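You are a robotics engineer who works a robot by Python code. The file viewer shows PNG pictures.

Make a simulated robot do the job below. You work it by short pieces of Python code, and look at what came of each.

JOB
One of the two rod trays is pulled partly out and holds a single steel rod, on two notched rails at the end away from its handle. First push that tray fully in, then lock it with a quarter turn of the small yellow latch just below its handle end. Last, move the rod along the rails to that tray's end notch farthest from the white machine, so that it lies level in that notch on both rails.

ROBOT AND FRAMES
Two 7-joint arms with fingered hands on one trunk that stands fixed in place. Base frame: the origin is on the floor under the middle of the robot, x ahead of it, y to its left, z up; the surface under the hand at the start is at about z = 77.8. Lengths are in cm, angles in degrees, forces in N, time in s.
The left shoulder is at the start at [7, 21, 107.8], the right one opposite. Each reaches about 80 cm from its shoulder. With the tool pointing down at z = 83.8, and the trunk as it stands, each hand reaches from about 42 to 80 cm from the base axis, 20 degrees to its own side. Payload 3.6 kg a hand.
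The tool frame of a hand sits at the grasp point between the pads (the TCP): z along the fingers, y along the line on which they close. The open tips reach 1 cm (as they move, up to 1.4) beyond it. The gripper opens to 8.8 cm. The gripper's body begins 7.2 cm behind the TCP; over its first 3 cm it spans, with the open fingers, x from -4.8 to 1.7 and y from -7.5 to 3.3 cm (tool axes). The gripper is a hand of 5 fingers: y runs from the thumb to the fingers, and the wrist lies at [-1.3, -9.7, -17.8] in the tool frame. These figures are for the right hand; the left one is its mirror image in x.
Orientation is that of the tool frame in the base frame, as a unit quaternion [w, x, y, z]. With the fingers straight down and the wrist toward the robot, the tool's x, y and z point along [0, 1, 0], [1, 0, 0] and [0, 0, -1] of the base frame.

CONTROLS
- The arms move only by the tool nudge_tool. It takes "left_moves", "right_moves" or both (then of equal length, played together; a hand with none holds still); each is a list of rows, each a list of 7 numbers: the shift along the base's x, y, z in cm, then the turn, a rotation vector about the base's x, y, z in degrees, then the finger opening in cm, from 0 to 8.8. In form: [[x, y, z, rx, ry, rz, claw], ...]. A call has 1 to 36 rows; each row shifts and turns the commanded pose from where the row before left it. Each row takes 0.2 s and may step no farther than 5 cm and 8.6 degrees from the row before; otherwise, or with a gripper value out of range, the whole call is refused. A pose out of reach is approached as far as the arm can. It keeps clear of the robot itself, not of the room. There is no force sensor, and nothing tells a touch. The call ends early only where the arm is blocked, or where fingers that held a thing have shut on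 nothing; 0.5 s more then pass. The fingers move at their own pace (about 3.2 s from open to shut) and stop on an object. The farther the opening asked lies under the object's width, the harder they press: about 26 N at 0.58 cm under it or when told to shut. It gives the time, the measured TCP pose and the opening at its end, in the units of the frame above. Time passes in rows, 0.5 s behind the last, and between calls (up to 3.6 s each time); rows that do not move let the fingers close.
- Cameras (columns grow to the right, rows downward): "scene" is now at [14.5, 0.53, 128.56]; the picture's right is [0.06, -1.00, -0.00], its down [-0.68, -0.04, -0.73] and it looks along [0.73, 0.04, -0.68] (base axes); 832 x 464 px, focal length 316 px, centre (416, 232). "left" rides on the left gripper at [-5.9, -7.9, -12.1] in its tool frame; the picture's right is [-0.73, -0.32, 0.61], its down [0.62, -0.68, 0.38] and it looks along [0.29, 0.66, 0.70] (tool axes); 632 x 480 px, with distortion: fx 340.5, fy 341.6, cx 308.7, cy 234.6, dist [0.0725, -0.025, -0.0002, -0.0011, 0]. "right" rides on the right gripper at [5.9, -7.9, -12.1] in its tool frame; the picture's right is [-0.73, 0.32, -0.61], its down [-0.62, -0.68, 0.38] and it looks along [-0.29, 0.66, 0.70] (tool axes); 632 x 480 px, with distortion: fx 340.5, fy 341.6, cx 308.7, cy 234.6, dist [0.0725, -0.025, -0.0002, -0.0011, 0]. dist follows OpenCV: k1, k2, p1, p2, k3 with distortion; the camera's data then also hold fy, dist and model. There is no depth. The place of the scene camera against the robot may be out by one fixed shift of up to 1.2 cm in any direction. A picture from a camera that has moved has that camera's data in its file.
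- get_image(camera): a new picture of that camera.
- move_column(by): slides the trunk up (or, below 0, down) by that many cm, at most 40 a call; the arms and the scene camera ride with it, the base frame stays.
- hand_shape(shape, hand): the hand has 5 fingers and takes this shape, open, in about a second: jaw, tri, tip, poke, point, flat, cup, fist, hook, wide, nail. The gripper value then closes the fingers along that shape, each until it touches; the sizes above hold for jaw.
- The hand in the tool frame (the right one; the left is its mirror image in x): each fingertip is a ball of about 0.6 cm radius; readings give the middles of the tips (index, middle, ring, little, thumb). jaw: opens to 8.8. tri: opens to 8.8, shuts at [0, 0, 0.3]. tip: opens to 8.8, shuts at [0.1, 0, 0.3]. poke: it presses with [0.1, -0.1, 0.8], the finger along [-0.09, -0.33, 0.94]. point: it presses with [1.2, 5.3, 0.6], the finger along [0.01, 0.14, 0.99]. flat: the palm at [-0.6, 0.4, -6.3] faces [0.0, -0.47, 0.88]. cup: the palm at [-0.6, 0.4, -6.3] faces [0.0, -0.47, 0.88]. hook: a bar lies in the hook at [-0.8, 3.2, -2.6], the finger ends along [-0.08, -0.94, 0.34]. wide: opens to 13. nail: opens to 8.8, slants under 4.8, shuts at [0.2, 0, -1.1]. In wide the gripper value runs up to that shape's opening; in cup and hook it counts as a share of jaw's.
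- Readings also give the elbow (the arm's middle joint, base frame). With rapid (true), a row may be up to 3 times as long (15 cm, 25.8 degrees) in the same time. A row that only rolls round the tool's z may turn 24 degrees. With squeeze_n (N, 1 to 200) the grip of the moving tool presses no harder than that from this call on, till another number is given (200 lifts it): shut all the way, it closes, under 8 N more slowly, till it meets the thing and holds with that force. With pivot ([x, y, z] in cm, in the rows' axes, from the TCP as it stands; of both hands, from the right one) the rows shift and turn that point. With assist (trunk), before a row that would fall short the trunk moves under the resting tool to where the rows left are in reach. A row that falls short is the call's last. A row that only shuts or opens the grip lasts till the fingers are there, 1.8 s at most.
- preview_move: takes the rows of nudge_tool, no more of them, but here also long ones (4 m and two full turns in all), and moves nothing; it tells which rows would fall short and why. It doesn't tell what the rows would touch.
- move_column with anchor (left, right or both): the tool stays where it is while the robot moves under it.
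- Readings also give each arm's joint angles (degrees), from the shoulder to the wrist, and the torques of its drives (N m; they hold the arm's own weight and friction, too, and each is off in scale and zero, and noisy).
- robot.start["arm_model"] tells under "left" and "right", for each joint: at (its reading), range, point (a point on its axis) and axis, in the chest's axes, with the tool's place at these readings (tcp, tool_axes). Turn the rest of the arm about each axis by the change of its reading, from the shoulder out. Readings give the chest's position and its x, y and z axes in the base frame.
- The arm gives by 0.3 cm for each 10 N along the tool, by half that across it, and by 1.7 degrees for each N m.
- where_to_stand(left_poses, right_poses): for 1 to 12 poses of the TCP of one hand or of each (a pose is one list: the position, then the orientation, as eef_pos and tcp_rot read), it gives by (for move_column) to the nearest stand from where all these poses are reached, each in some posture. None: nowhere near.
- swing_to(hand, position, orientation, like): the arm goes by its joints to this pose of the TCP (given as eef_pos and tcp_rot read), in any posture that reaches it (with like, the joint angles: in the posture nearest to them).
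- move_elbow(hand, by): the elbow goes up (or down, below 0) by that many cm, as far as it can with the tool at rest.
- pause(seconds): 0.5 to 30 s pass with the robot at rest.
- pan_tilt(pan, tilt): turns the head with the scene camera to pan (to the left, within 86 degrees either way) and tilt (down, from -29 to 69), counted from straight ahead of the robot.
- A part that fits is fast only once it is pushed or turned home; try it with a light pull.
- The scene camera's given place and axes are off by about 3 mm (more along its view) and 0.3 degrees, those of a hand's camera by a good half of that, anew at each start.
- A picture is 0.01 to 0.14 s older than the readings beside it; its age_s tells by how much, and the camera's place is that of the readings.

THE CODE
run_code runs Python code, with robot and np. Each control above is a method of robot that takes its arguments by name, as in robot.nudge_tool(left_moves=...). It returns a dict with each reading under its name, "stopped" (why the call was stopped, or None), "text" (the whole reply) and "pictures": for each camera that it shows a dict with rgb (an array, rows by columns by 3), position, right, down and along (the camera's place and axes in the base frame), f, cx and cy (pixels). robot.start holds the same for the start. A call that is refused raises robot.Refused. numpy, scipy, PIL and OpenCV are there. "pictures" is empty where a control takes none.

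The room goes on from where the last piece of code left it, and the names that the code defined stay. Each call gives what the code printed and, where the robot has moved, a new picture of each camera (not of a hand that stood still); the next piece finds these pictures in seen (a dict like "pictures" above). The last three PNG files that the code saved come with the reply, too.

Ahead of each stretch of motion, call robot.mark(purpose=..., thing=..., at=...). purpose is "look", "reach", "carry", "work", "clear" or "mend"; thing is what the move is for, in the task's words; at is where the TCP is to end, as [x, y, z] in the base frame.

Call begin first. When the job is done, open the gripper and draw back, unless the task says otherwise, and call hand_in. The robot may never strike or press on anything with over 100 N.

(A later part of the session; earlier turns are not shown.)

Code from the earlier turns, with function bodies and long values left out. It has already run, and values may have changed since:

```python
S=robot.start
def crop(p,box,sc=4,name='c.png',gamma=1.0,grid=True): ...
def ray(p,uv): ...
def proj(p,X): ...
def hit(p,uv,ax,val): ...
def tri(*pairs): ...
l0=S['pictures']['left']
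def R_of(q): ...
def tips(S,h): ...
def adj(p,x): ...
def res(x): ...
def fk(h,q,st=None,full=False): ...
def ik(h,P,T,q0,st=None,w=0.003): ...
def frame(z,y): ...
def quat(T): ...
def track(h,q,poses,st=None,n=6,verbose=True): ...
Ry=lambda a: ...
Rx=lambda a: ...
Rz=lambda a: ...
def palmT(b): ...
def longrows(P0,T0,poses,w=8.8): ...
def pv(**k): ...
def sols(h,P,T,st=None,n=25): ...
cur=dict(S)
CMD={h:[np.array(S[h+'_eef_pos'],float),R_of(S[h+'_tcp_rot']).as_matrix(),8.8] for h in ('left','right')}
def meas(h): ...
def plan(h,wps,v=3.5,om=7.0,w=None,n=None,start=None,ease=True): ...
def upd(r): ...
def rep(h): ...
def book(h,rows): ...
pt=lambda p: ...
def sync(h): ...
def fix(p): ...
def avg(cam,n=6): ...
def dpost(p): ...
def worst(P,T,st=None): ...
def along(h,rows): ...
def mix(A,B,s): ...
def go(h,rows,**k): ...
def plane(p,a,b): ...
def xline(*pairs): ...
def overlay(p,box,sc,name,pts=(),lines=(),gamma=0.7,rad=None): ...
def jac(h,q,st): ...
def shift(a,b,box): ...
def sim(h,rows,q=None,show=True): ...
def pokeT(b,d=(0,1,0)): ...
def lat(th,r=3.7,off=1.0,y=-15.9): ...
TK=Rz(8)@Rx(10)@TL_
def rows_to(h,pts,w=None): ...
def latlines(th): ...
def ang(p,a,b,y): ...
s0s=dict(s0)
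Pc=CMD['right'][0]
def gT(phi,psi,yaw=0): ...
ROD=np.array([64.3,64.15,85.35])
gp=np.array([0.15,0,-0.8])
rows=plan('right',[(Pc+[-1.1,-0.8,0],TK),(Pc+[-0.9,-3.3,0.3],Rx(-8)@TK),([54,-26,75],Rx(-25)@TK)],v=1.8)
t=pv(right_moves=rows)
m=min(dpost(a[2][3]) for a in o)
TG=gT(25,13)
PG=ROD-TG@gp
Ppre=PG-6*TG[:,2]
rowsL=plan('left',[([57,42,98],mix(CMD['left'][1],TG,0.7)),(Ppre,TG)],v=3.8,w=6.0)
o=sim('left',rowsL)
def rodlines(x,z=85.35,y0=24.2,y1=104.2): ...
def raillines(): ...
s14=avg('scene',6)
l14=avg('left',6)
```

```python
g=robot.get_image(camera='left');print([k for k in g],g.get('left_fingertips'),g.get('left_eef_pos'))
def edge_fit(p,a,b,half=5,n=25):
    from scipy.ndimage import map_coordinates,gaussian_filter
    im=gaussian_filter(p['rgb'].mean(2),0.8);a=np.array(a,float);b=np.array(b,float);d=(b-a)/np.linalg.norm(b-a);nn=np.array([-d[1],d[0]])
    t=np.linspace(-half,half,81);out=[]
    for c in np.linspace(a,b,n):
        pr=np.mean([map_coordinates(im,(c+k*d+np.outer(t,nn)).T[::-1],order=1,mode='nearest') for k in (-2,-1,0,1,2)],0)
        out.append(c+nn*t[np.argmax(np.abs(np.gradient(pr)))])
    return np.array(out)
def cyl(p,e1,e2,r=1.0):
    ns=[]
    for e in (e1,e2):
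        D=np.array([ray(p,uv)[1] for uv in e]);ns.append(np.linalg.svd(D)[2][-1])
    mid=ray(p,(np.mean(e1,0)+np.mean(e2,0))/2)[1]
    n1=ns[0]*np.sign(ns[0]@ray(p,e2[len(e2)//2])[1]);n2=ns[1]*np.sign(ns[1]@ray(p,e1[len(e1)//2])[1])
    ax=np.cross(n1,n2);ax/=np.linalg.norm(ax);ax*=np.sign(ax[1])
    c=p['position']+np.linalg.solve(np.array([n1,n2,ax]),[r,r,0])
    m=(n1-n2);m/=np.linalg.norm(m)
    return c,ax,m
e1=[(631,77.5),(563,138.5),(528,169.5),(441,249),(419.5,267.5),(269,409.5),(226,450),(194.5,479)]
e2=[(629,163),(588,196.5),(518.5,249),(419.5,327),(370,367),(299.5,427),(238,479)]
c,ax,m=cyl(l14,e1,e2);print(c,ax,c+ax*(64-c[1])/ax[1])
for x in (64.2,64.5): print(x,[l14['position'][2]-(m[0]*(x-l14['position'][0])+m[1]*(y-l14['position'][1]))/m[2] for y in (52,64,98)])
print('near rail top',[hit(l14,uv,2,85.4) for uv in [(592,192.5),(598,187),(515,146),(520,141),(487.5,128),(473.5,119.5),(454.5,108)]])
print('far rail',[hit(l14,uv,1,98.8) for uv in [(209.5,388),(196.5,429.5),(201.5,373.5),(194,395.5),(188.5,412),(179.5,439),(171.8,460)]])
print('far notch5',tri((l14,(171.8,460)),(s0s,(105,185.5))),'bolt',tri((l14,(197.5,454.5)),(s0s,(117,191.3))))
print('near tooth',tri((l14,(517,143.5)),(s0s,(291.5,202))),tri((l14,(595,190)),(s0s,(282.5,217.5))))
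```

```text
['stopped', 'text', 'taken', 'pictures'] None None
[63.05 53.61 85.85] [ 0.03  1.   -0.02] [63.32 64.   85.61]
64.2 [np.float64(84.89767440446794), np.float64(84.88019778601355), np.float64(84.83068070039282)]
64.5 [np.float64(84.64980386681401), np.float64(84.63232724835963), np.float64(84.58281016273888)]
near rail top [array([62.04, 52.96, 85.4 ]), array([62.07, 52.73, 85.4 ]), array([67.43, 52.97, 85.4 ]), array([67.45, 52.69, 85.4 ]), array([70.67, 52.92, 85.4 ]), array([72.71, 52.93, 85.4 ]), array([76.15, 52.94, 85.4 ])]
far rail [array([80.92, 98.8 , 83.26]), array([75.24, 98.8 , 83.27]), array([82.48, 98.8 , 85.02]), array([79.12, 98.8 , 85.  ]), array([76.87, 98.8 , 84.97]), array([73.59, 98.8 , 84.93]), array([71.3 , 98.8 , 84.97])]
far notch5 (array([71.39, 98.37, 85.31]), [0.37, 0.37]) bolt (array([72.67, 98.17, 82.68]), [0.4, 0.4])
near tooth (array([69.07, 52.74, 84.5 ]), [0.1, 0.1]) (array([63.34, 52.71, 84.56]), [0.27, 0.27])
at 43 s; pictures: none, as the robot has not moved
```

```python
overlay(l0,(230,190,420,470),4,'a.png',pts=tips(S,'left'),rad=0.6)
overlay(s14,(430,170,490,230),16,'b.png',pts=tips(cur,'left'),rad=0.6,gamma=0.6)
print(robot.preview_move(left_moves=[[0,0,0,0,0,0,6.0]])['text']);print(tips(cur,'left'),CMD['left'][0]-meas('left')[0])
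```

```text
every row is in reach
left fingertips at the last pose, as now bent (base frame): [[65.5, 62.5, 91.0], [65.4, 63.8, 91.4], [65.2, 65.1, 92.0], [64.6, 66.0, 93.2], [58.9, 63.0, 88.2]]
[[65.61 62.27 91.07]
 [65.51 63.6  91.47]
 [65.41 64.92 92.15]
 [64.77 65.85 93.31]
 [59.19 62.81 88.38]] [-0.07  0.15 -0.18]
at 43 s; pictures: scene, a.png, b.png
```

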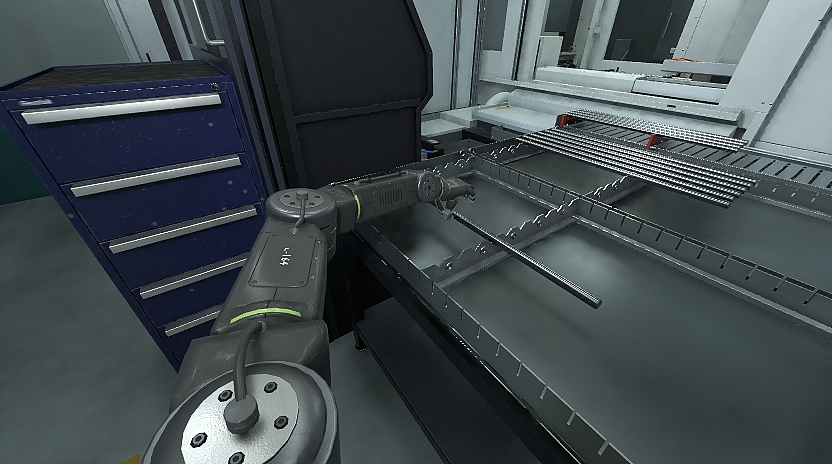

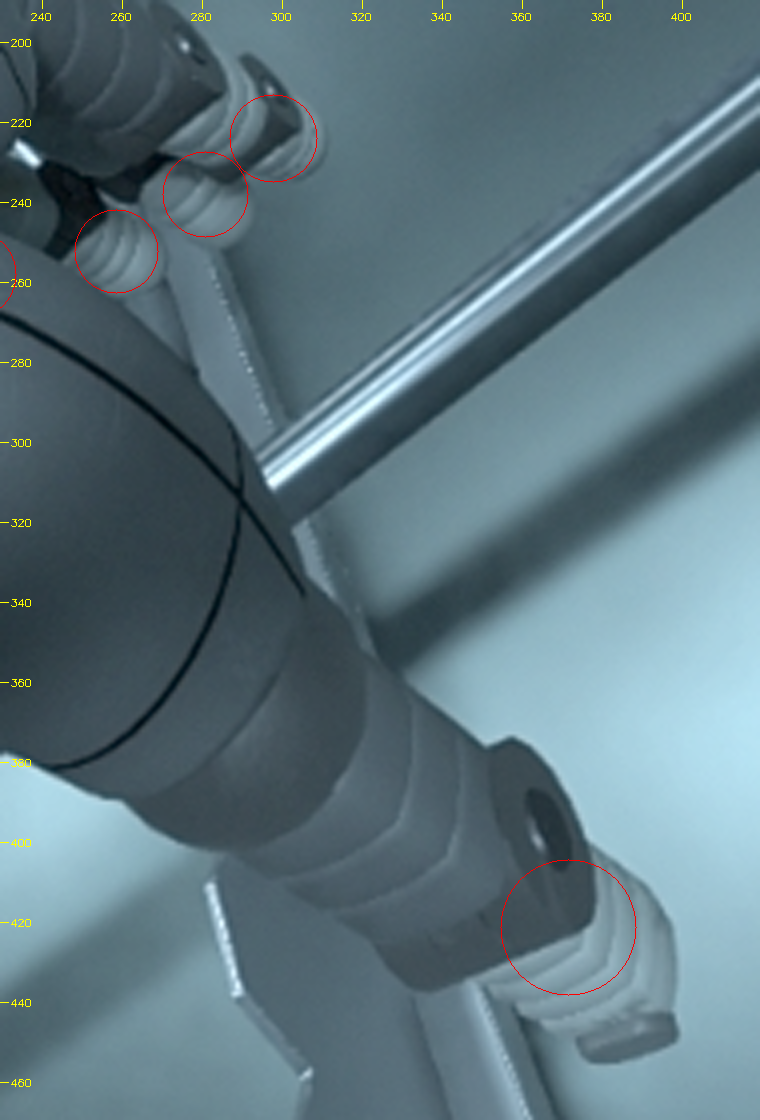

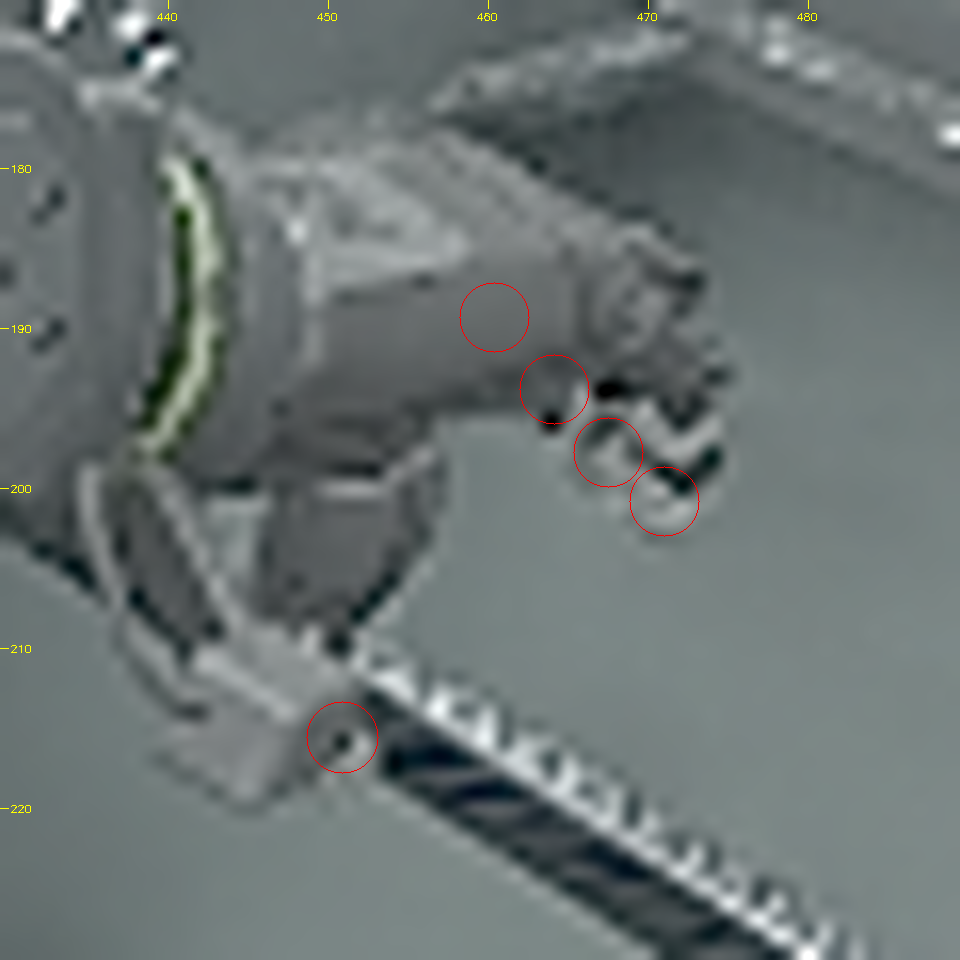

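```python
ROD=np.array([64.8,65.05,84.75]);gp=np.array([0.2,0,-1.0])
TG=gT(26,14)
PG=ROD-TG@gp+(CMD['left'][0]-meas('left')[0])
rows=plan('left',[(PG,TG)],v=1.4,w=4.6)
t=pv(left_moves=rows);print(t,PG);o=sim('left',rows)
if t.startswith('every'):
    robot.mark(purpose='reach',thing='the steel rod, at its middle',at=PG.tolist())
    go('left',rows);print(cur['left_fingertips'])
    tau_pre=np.array(cur['left_joint torques'])
    s15=avg('scene',6);l15=avg('left',6)
    overlay(l15,(0,0,632,480),2,'a.png',lines=rodlines(64.5,84.65),gamma=0.7)
    overlay(s15,(330,140,530,280),6,'b.png',pts=tips(cur,'left'),gamma=0.6)
```

```text
every row is in reach [65.18 65.25 83.66]
[62.3 63.  89.6] [ 81.  72. -92.  55. 108. -18. -29.] 0.0 elb [ 19.  49. 106.] wr [ 46.  60. 101.] 
[62.7 63.3 88.8] [ 79.  70. -89.  53. 111. -17. -33.] 0.0 elb [ 20.  49. 106.] wr [ 46.  60. 101.] 
[63.2 63.7 87.8] [ 75.  68. -86.  49. 116. -17. -40.] 0.0 elb [ 21.  48. 105.] wr [ 47.  61. 100.] 
[63.7 64.  86.8] [ 72.  65. -81.  44. 120. -18. -46.] 0.0 elb [ 22.  48. 104.] wr [47. 61. 98.] 
[64.2 64.4 85.8] [ 69.  62. -77.  39. 124. -19. -53.] 0.0 elb [ 23.  47. 103.] wr [48. 61. 97.] 
[64.6 64.8 84.8] [ 67.  58. -72.  32. 127. -21. -61.] 0.0 elb [ 24.  46. 102.] wr [48. 62. 96.] 
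[65.  65.1 84. ] [ 67.  54. -68.  24. 130. -24. -69.] 0.0 elb [ 26.  44. 101.] wr [49. 62. 96.] 
[65.2 65.3 83.7] [ 68.  52. -65.  18. 132. -26. -74.] 0.0 elb [ 27.  43. 101.] wr [49. 62. 95.] 
left t 46.0 stopped None pos [65.18 65.38 83.73] err [0.   0.13 0.07] rot err [ 0.02 -0.01 -0.06] w 4.55
  q [66.5, 54.4, -66.1, 23.8, 129.8, -24.3, -69.6] tau [12.21, 5.19, 3.11, -0.28, 0.12, 0.49, 0.09] elbow [25.96, 44.43, 101.12] chest [0.39, 0.05, 108.18]
[[-0.48, 2.84, 0.42], [0.91, 2.92, 0.28], [2.3, 2.93, 0.04], [3.53, 3.03, -1.09], [-0.01, -2.91, 0.28]]
at 46 s; pictures: scene, left, a.png, b.png
```

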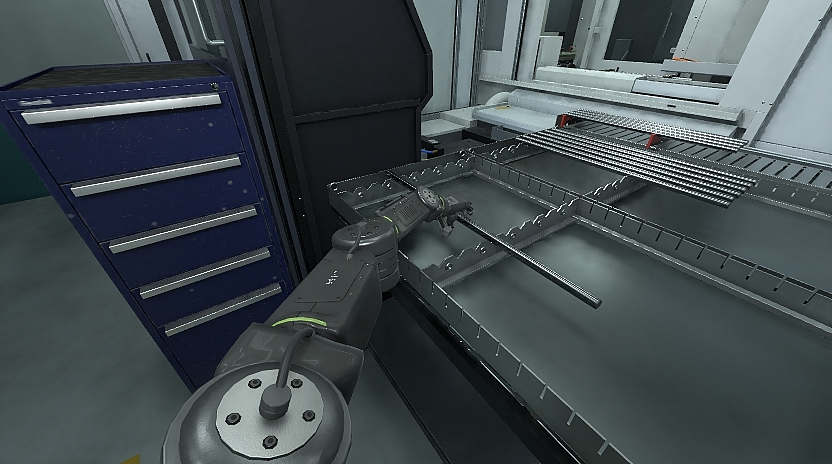

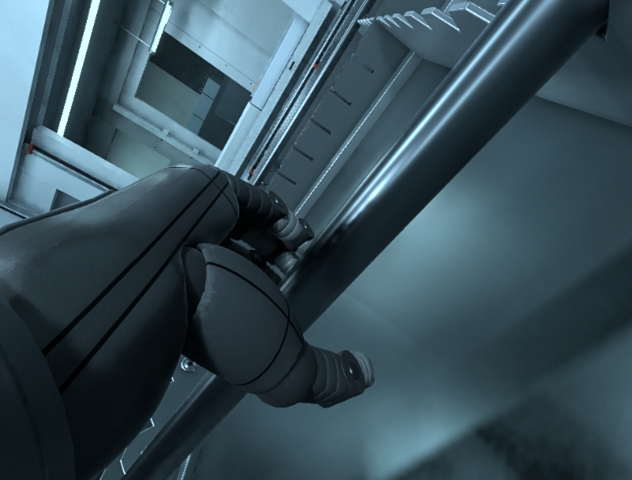

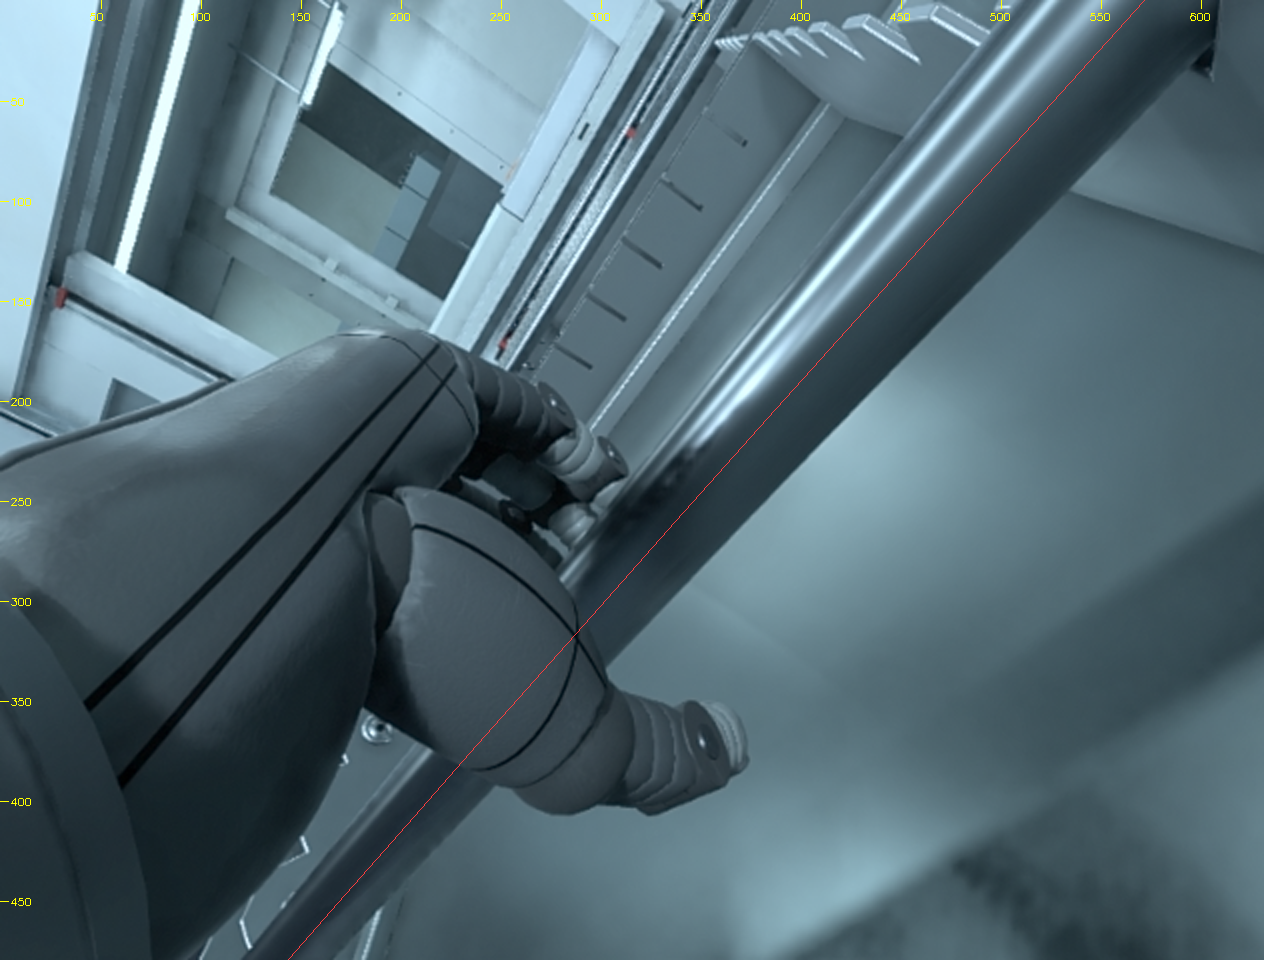

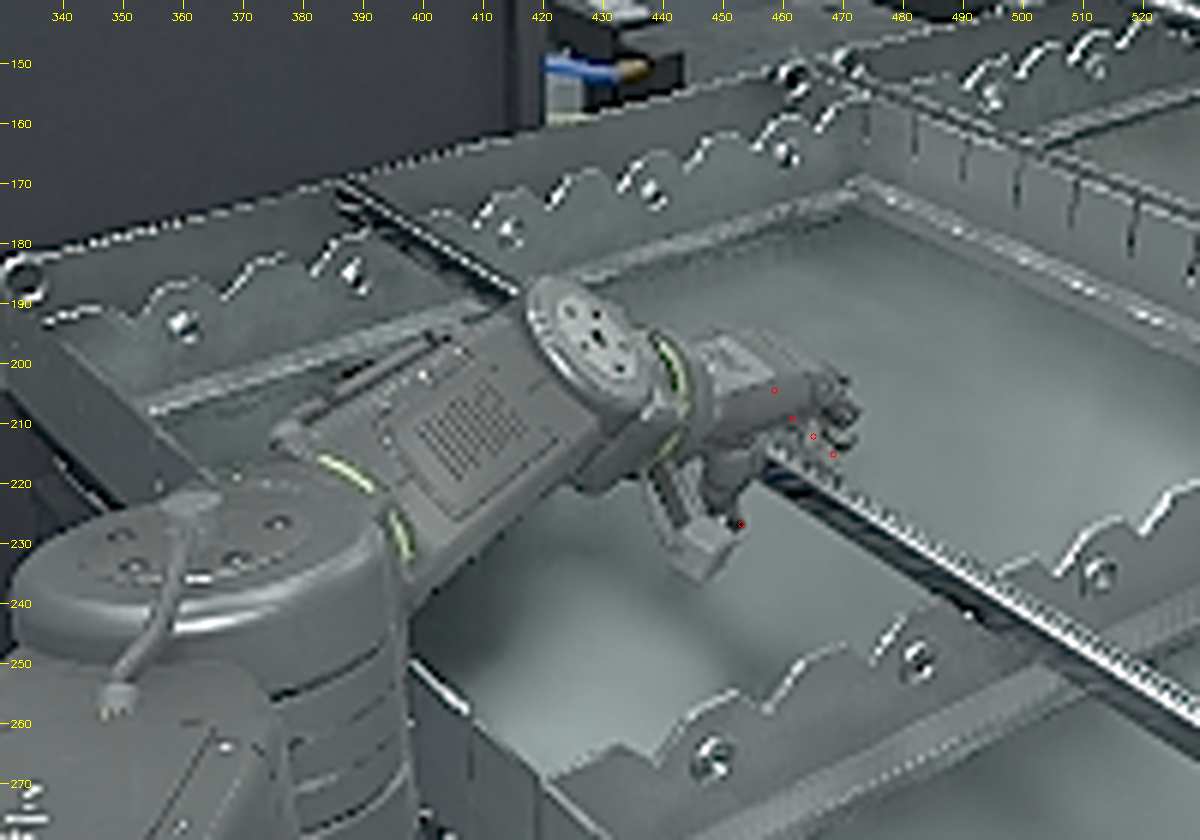

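```python
e1b=[(512,1),(452,67),(315,240),(280,286),(207,371),(122,478)]
e2b=[(596,32),(536,95),(303,333),(245,395),(167,479)]
c2,ax2,m2=cyl(l15,e1b,e2b,1.1);c1,ax1,m1=cyl(l14,e1,e2,1.1)
print(c2+ax2*(60-c2[1])/ax2[1],ax2,c1+ax1*(60-c1[1])/ax1[1])
for y in (55,65,90):
    xz=np.linalg.solve([[m1[0],m1[2]],[m2[0],m2[2]]],[m1@l14['position']-m1[1]*y,m2@l15['position']-m2[1]*y]);print(y,xz)
    if y==65:
        P,T=meas('left');print(' in tool',(np.array([xz[0],64.85,xz[1]])-P)@T+[0.23,0.26,0.09])
print('tooth',tri((l14,(515,146)),(l15,(467,6))),tri((l14,(473.5,119.5)),(l15,(433,12))))
print('ends',hit(s15,(599,303),2,84.75),hit(s15,(387,171.7),2,84.75),'rails',hit(s15,(439,265.3),2,83.25),hit(s15,(353,193.7),2,83.25))
crop(l15,(400,0,632,100),5,'a.png',0.7)
```

```text
[64.56 60.   84.71] [ 0.  1. -0.] [64.45 60.   84.68]
55 [64.26 84.84]
65 [64.26 84.83]
 in tool [ 0.05 -0.08 -1.38]
90 [64.27 84.79]
tooth (array([67.05, 53.42, 85.87]), [0.46, 0.46]) (array([72.64, 53.3 , 85.6 ]), [0.39, 0.39])
ends [64.93 24.35 84.75] [ 65.18 106.48  84.75] rails [47.71 53.13 83.25] [47.8  99.75 83.25]
at 46 s; pictures: a.png
```

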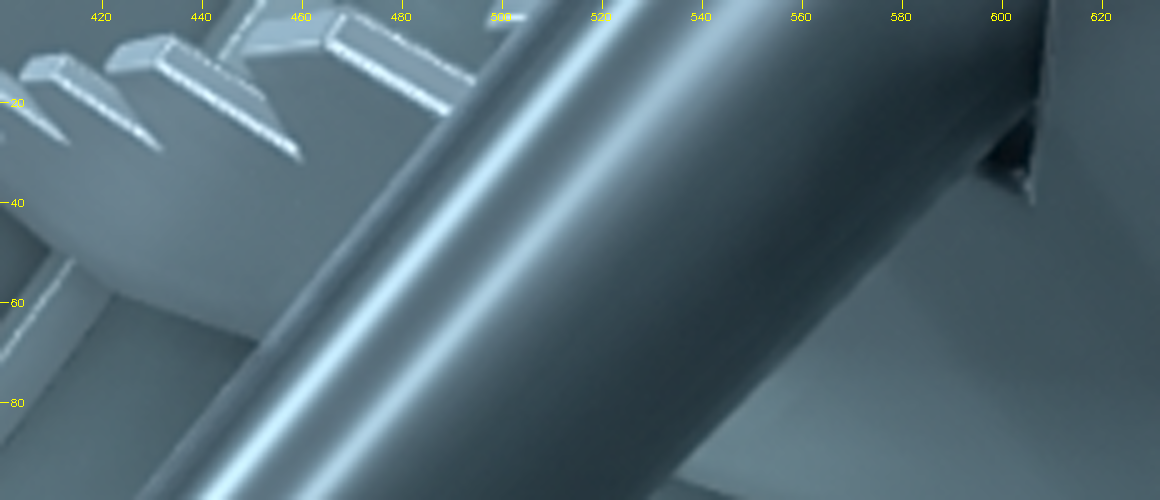

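```python
robot.mark(purpose='reach',thing='grip the steel rod',at=CMD['left'][0].tolist())
go('left',[[0,0,0,0,0,0,0.0]]*3);print(cur['left_fingertips'])
s16=avg('scene',6);l16=avg('left',6)
overlay(l16,(0,0,632,480),2,'a.png',lines=rodlines(64.5,84.65),pts=tips(cur,'left'),gamma=0.7)
```

```text
left t 48.5 stopped None pos [65.14 65.29 83.49] err [-0.04  0.04 -0.17] rot err [-0.11  0.17 -0.24] w 0.31
  q [66.4, 54.3, -66.0, 23.7, 130.0, -24.4, -69.9] tau [13.87, 7.81, 4.15, -0.83, 0.35, 0.48, 0.05] elbow [26.03, 44.27, 100.92] chest [0.45, 0.19, 108.13]
[[-0.63, 0.58, 0.26], [0.95, 0.33, 0.18], [2.33, 1.29, 0.01], [3.6, 1.66, -1.06], [-0.11, -0.42, 0.13]]
at 49 s; pictures: scene, left, a.png
```

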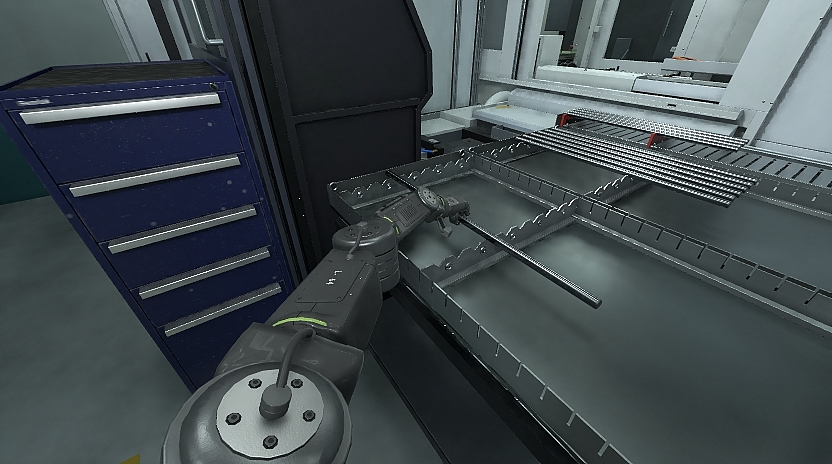

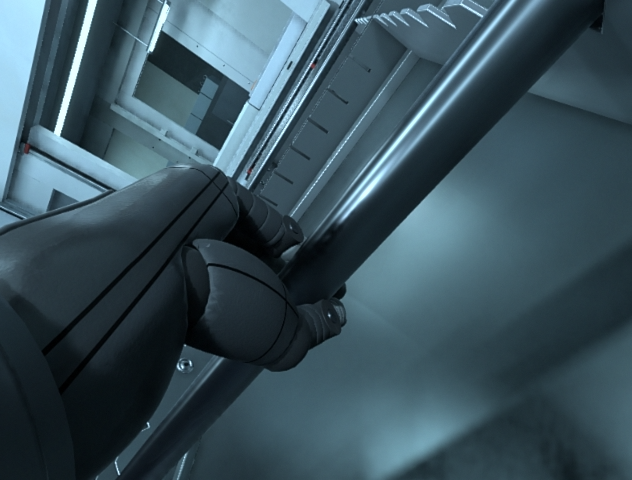

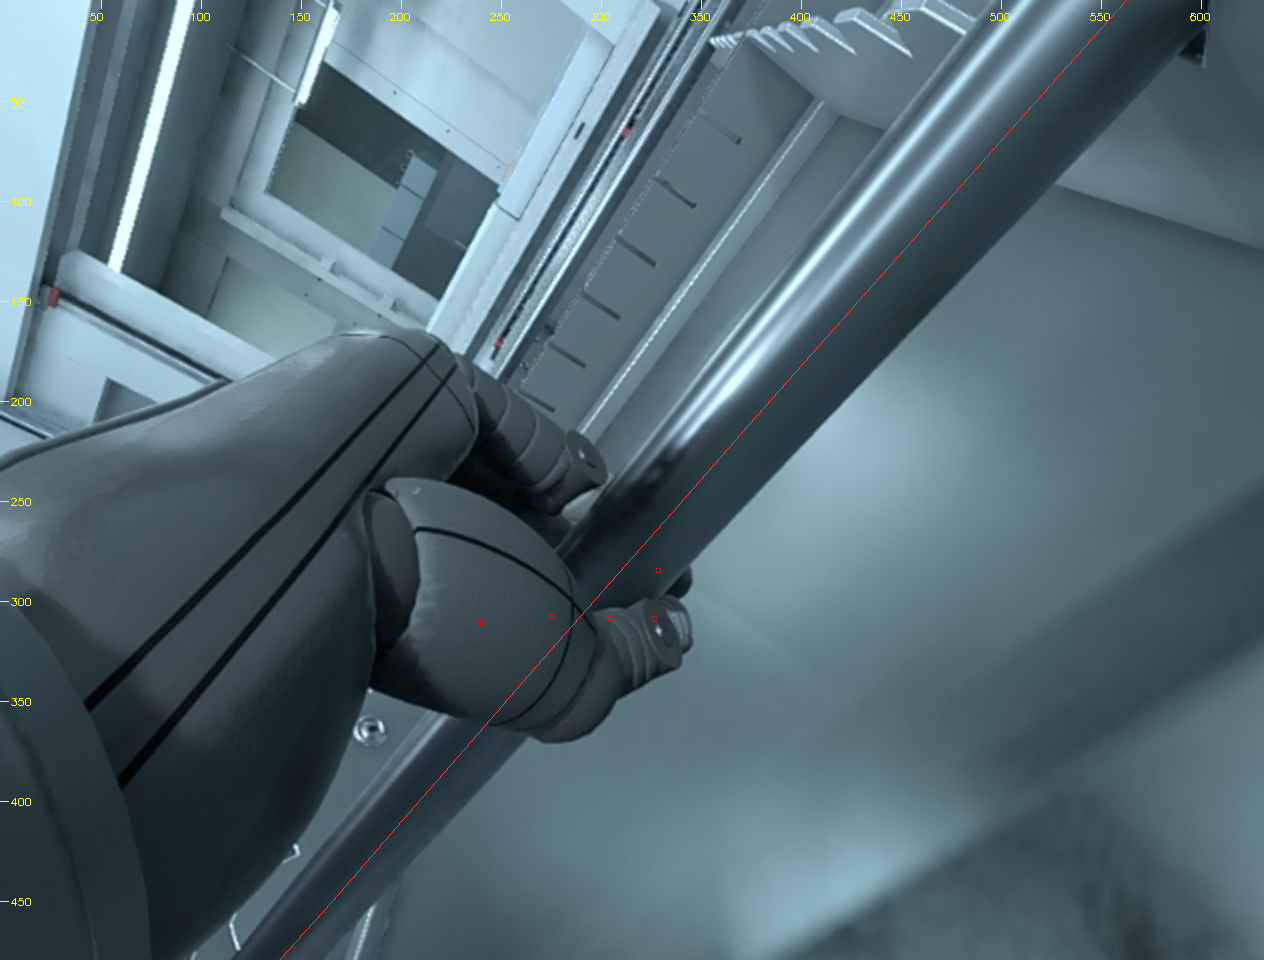

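```python
robot.mark(purpose='carry',thing='the steel rod, out of its notch',at=(CMD['left'][0]+[0,0,1.5]).tolist())
go('left',[[0,0,d,0,0,0,0.0] for d in (0.2,0.25,0.3,0.3,0.25,0.2)]);print(cur['left_fingertips'])
s17=avg('scene',6);l17=avg('left',6)
overlay(l17,(0,0,632,480),2,'a.png',lines=rodlines(64.5,84.7),gamma=0.7)
overlay(s17,(330,140,620,330),5,'b.png',lines=rodlines(65.0,84.75,24.35,106.4),gamma=0.6)
```

```text
left t 50.5 stopped None pos [65.08 65.59 84.93] err [-0.1   0.34 -0.23] rot err [-0.02 -0.07 -0.25] w 0.32
  q [67.7, 59.1, -70.5, 32.4, 125.6, -21.8, -60.8] tau [25.89, 9.02, 10.61, 0.72, 1.3, 2.99, 0.28] elbow [24.14, 46.0, 102.05] chest [0.72, 0.45, 108.06]
[[-0.58, 0.39, 0.33], [0.88, 0.25, 0.1], [2.3, 1.1, -0.12], [3.54, 1.51, -0.97], [-0.1, -0.76, 0.07]]
at 50 s; pictures: scene, left, a.png, b.png
```

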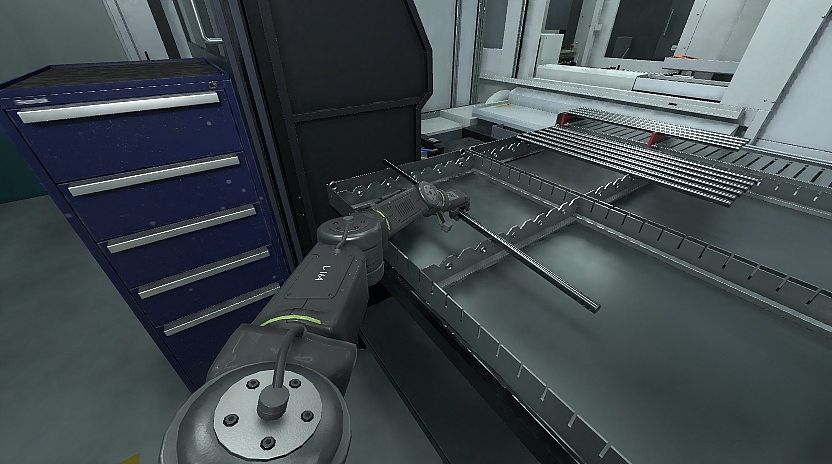

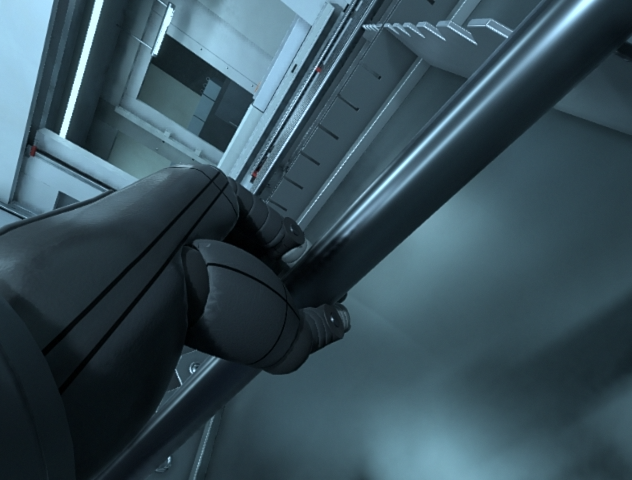

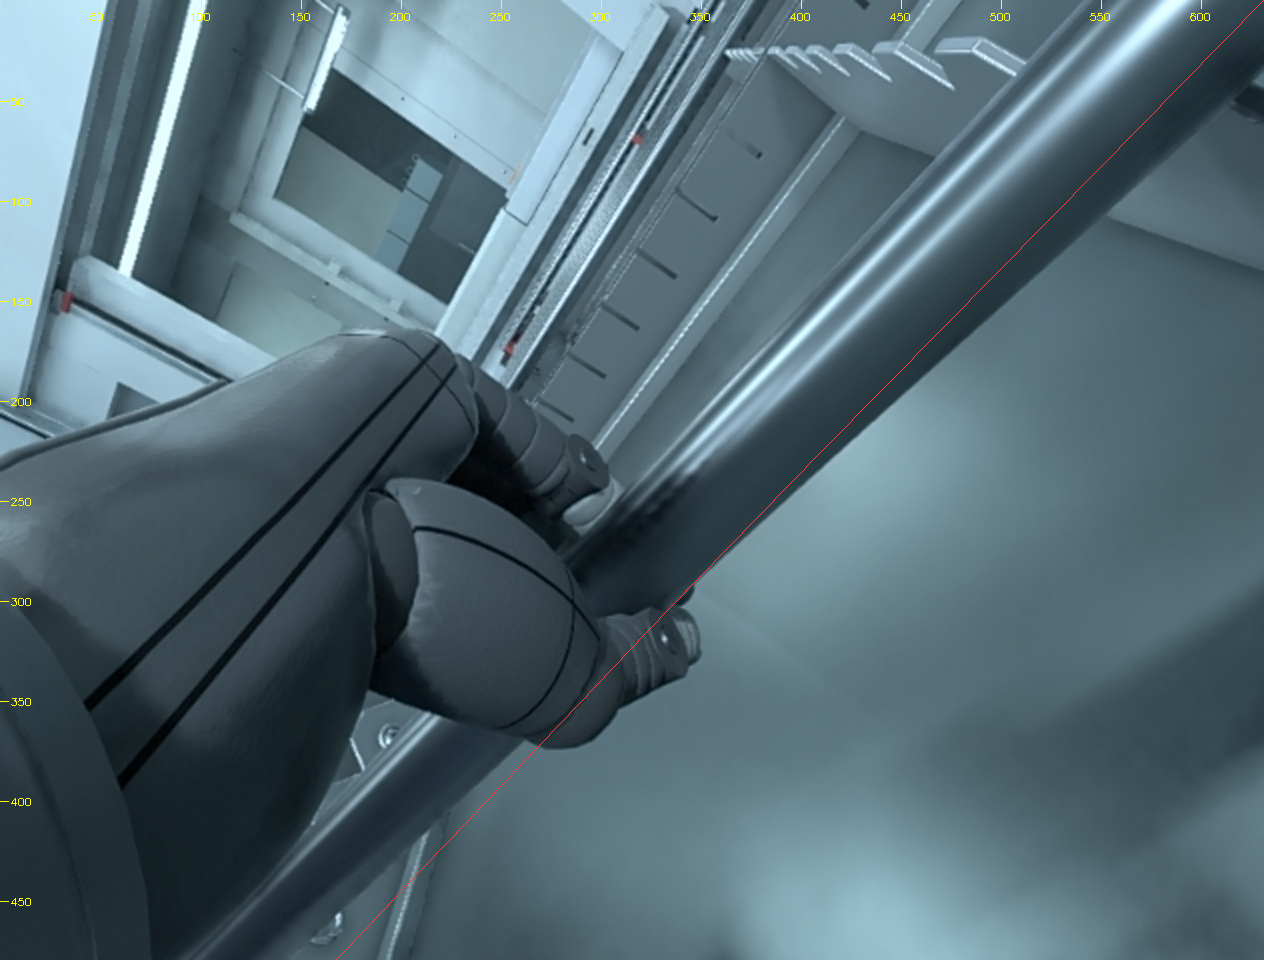

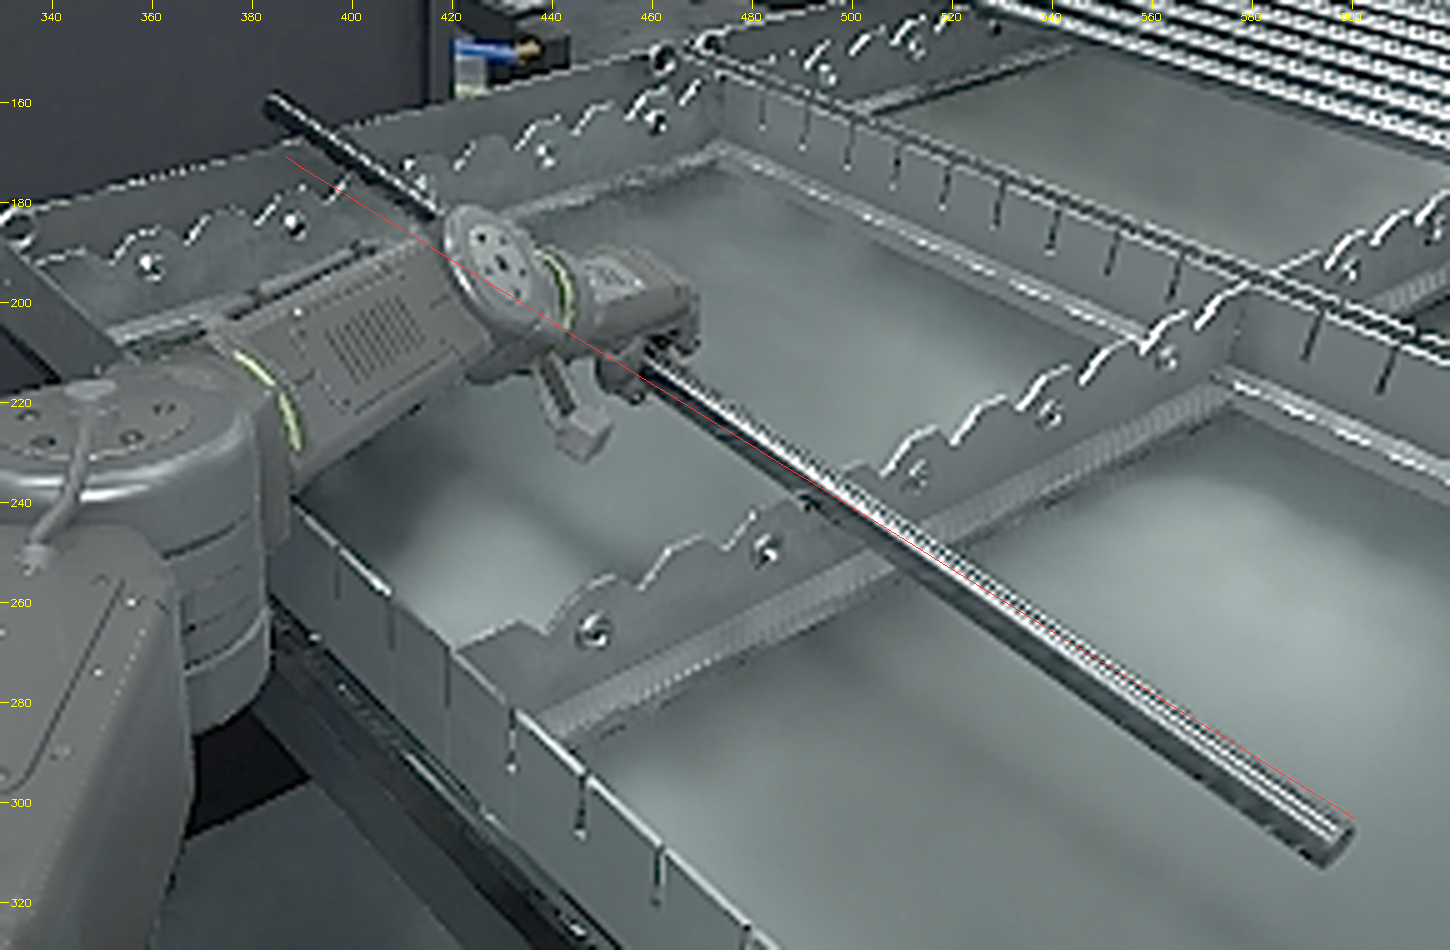

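```python
e1c=[(538,1),(467,79),(312,242),(282,279),(215,356),(157,410),(95,477)]
e2c=[(631,31),(554,108),(347,292),(261,370),(167,456),(139,479)]
def rodpose(p,e1,e2):
    c,ax,m=cyl(p,e1,e2,1.1)
    f=lambda y:(c+ax*(y-c[1])/ax[1])
    print('hand cam: at 53',f(52.9),'at 65',f(65),'at 99.6',f(99.6),'tilt %.1f yaw %.1f'%(np.degrees(ax[2]),-np.degrees(ax[0])))
    return c,ax,m
c,ax,m=rodpose(l17,e1c,e2c);rodpose(l15,e1b,e2b)
def ends(s,a,b,dy=0):
    A=hit(s,a,1,24.35+dy);B=hit(s,b,1,106.48+dy);print('scene ends',A,B,'at rail',A+(B-A)*(53.1-A[1])/(B[1]-A[1]))
for dy in (0,0.3): ends(s17,(597.5,308),(383.8,159.5),dy)
crop(l17,(480,0,632,120),8,'a.png',0.6)
crop(l17,(60,330,300,480),5,'b.png',0.6)
J=jac('left',cur['left_joint angles'],cur);print(np.linalg.lstsq(J.T,np.array(cur['left_joint torques'])-tau_pre,rcond=None)[0])
```

```text
hand cam: at 53 [64.14 52.9  85.46] at 65 [64.48 65.   86.06] at 99.6 [65.48 99.6  87.77] tilt 2.8 yaw -1.6
hand cam: at 53 [64.53 52.9  84.73] at 65 [64.58 65.   84.69] at 99.6 [64.74 99.6  84.57] tilt -0.2 yaw -0.3
scene ends [64.63 24.35 83.61] [ 64.24 106.48  89.27] at rail [64.5  53.1  85.59]
scene ends [65.69 24.65 82.7 ] [ 64.41 106.78  89.14] at rail [65.25 53.1  84.93]
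[ 0.3   0.14 24.04]
at 50 s; pictures: a.png, b.png
```

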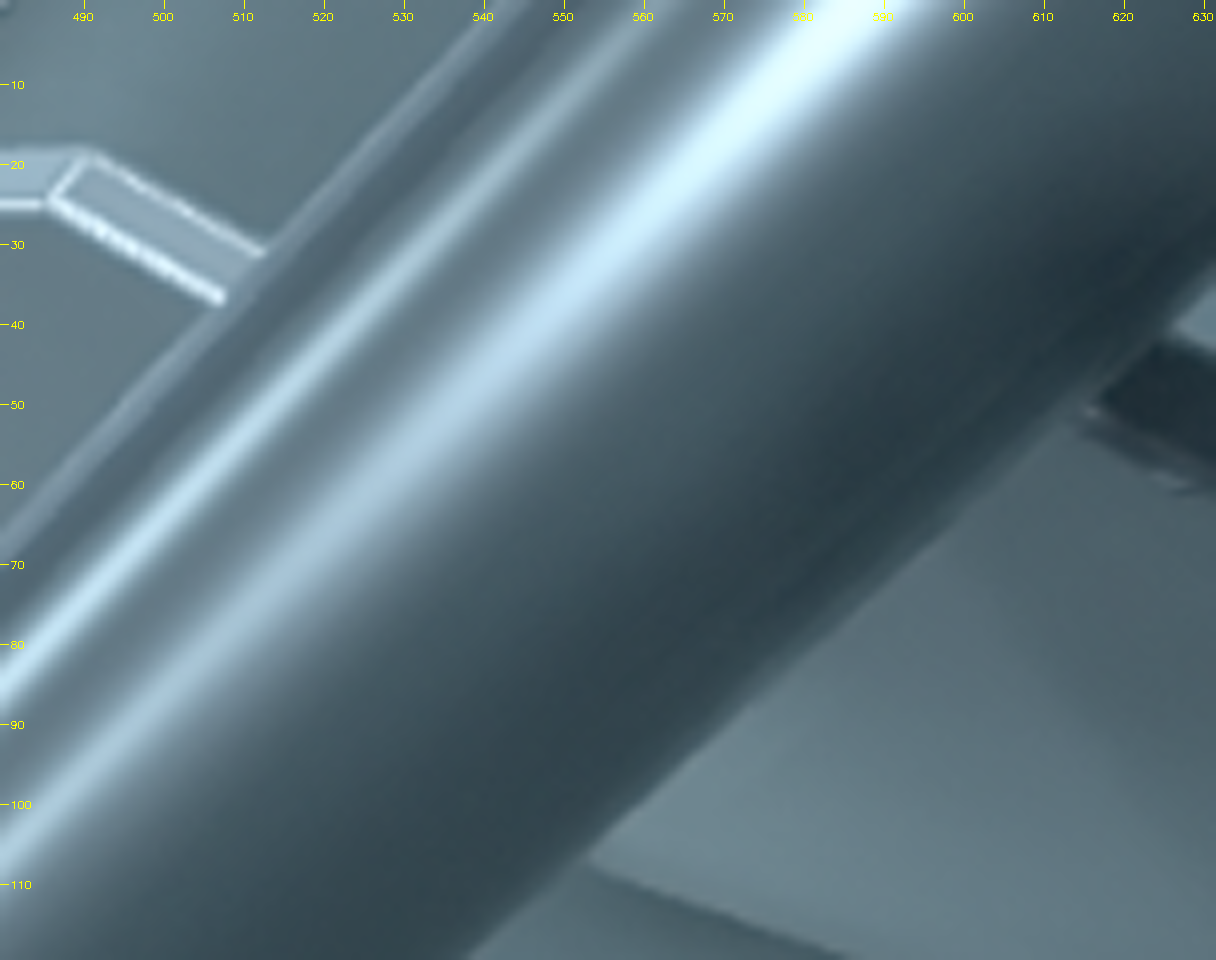

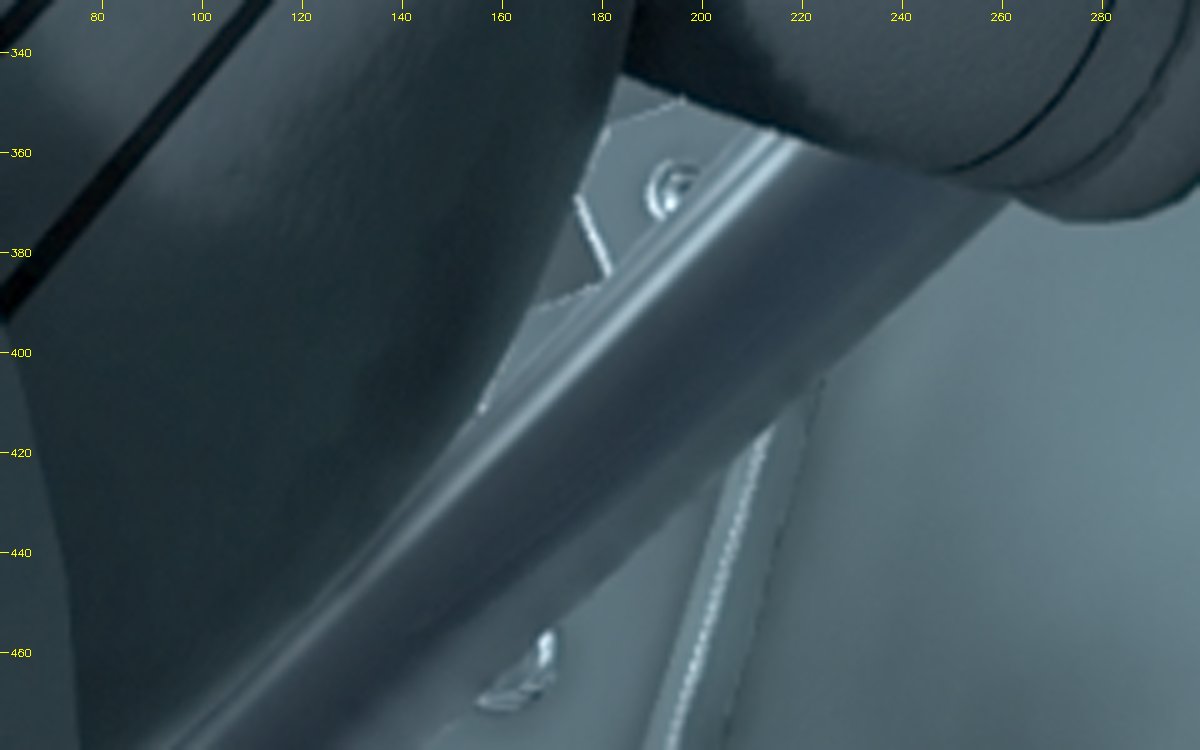

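```python
Pn=CMD['left'][0]+[-0.3,-0.3,2.6];Tn=Rx(-4)@CMD['left'][1]
rows=plan('left',[(Pn,Tn)],n=10)
t=pv(left_moves=rows);print(t)
if t.startswith('every'):
    robot.mark(purpose='carry',thing='the steel rod, clear of the rails',at=Pn.tolist())
    go('left',rows);print(cur['left_fingertips'])
    s18=avg('scene',4);l18=avg('left',4)
    overlay(l18,(0,0,632,480),2,'a.png',gamma=0.7)
    overlay(s18,(330,130,620,330),5,'b.png',lines=rodlines(64.7,88.7,24.35,106.4),gamma=0.6)
```

```text
every row is in reach
left t 53.8 stopped None pos [64.71 65.03 87.93] err [-0.17  0.08  0.17] rot err [ 0.27  0.13 -0.16] w 0.32
  q [72.1, 62.4, -74.4, 37.1, 121.0, -24.4, -50.4] tau [25.68, 7.51, 11.94, 0.19, 1.27, 3.29, 0.28] elbow [23.02, 46.96, 103.65] chest [0.73, 0.45, 108.06]
[[-0.58, 0.39, 0.33], [0.88, 0.25, 0.1], [2.3, 1.1, -0.12], [3.54, 1.51, -0.97], [-0.1, -0.76, 0.07]]
at 54 s; pictures: scene, left, a.png, b.png
```

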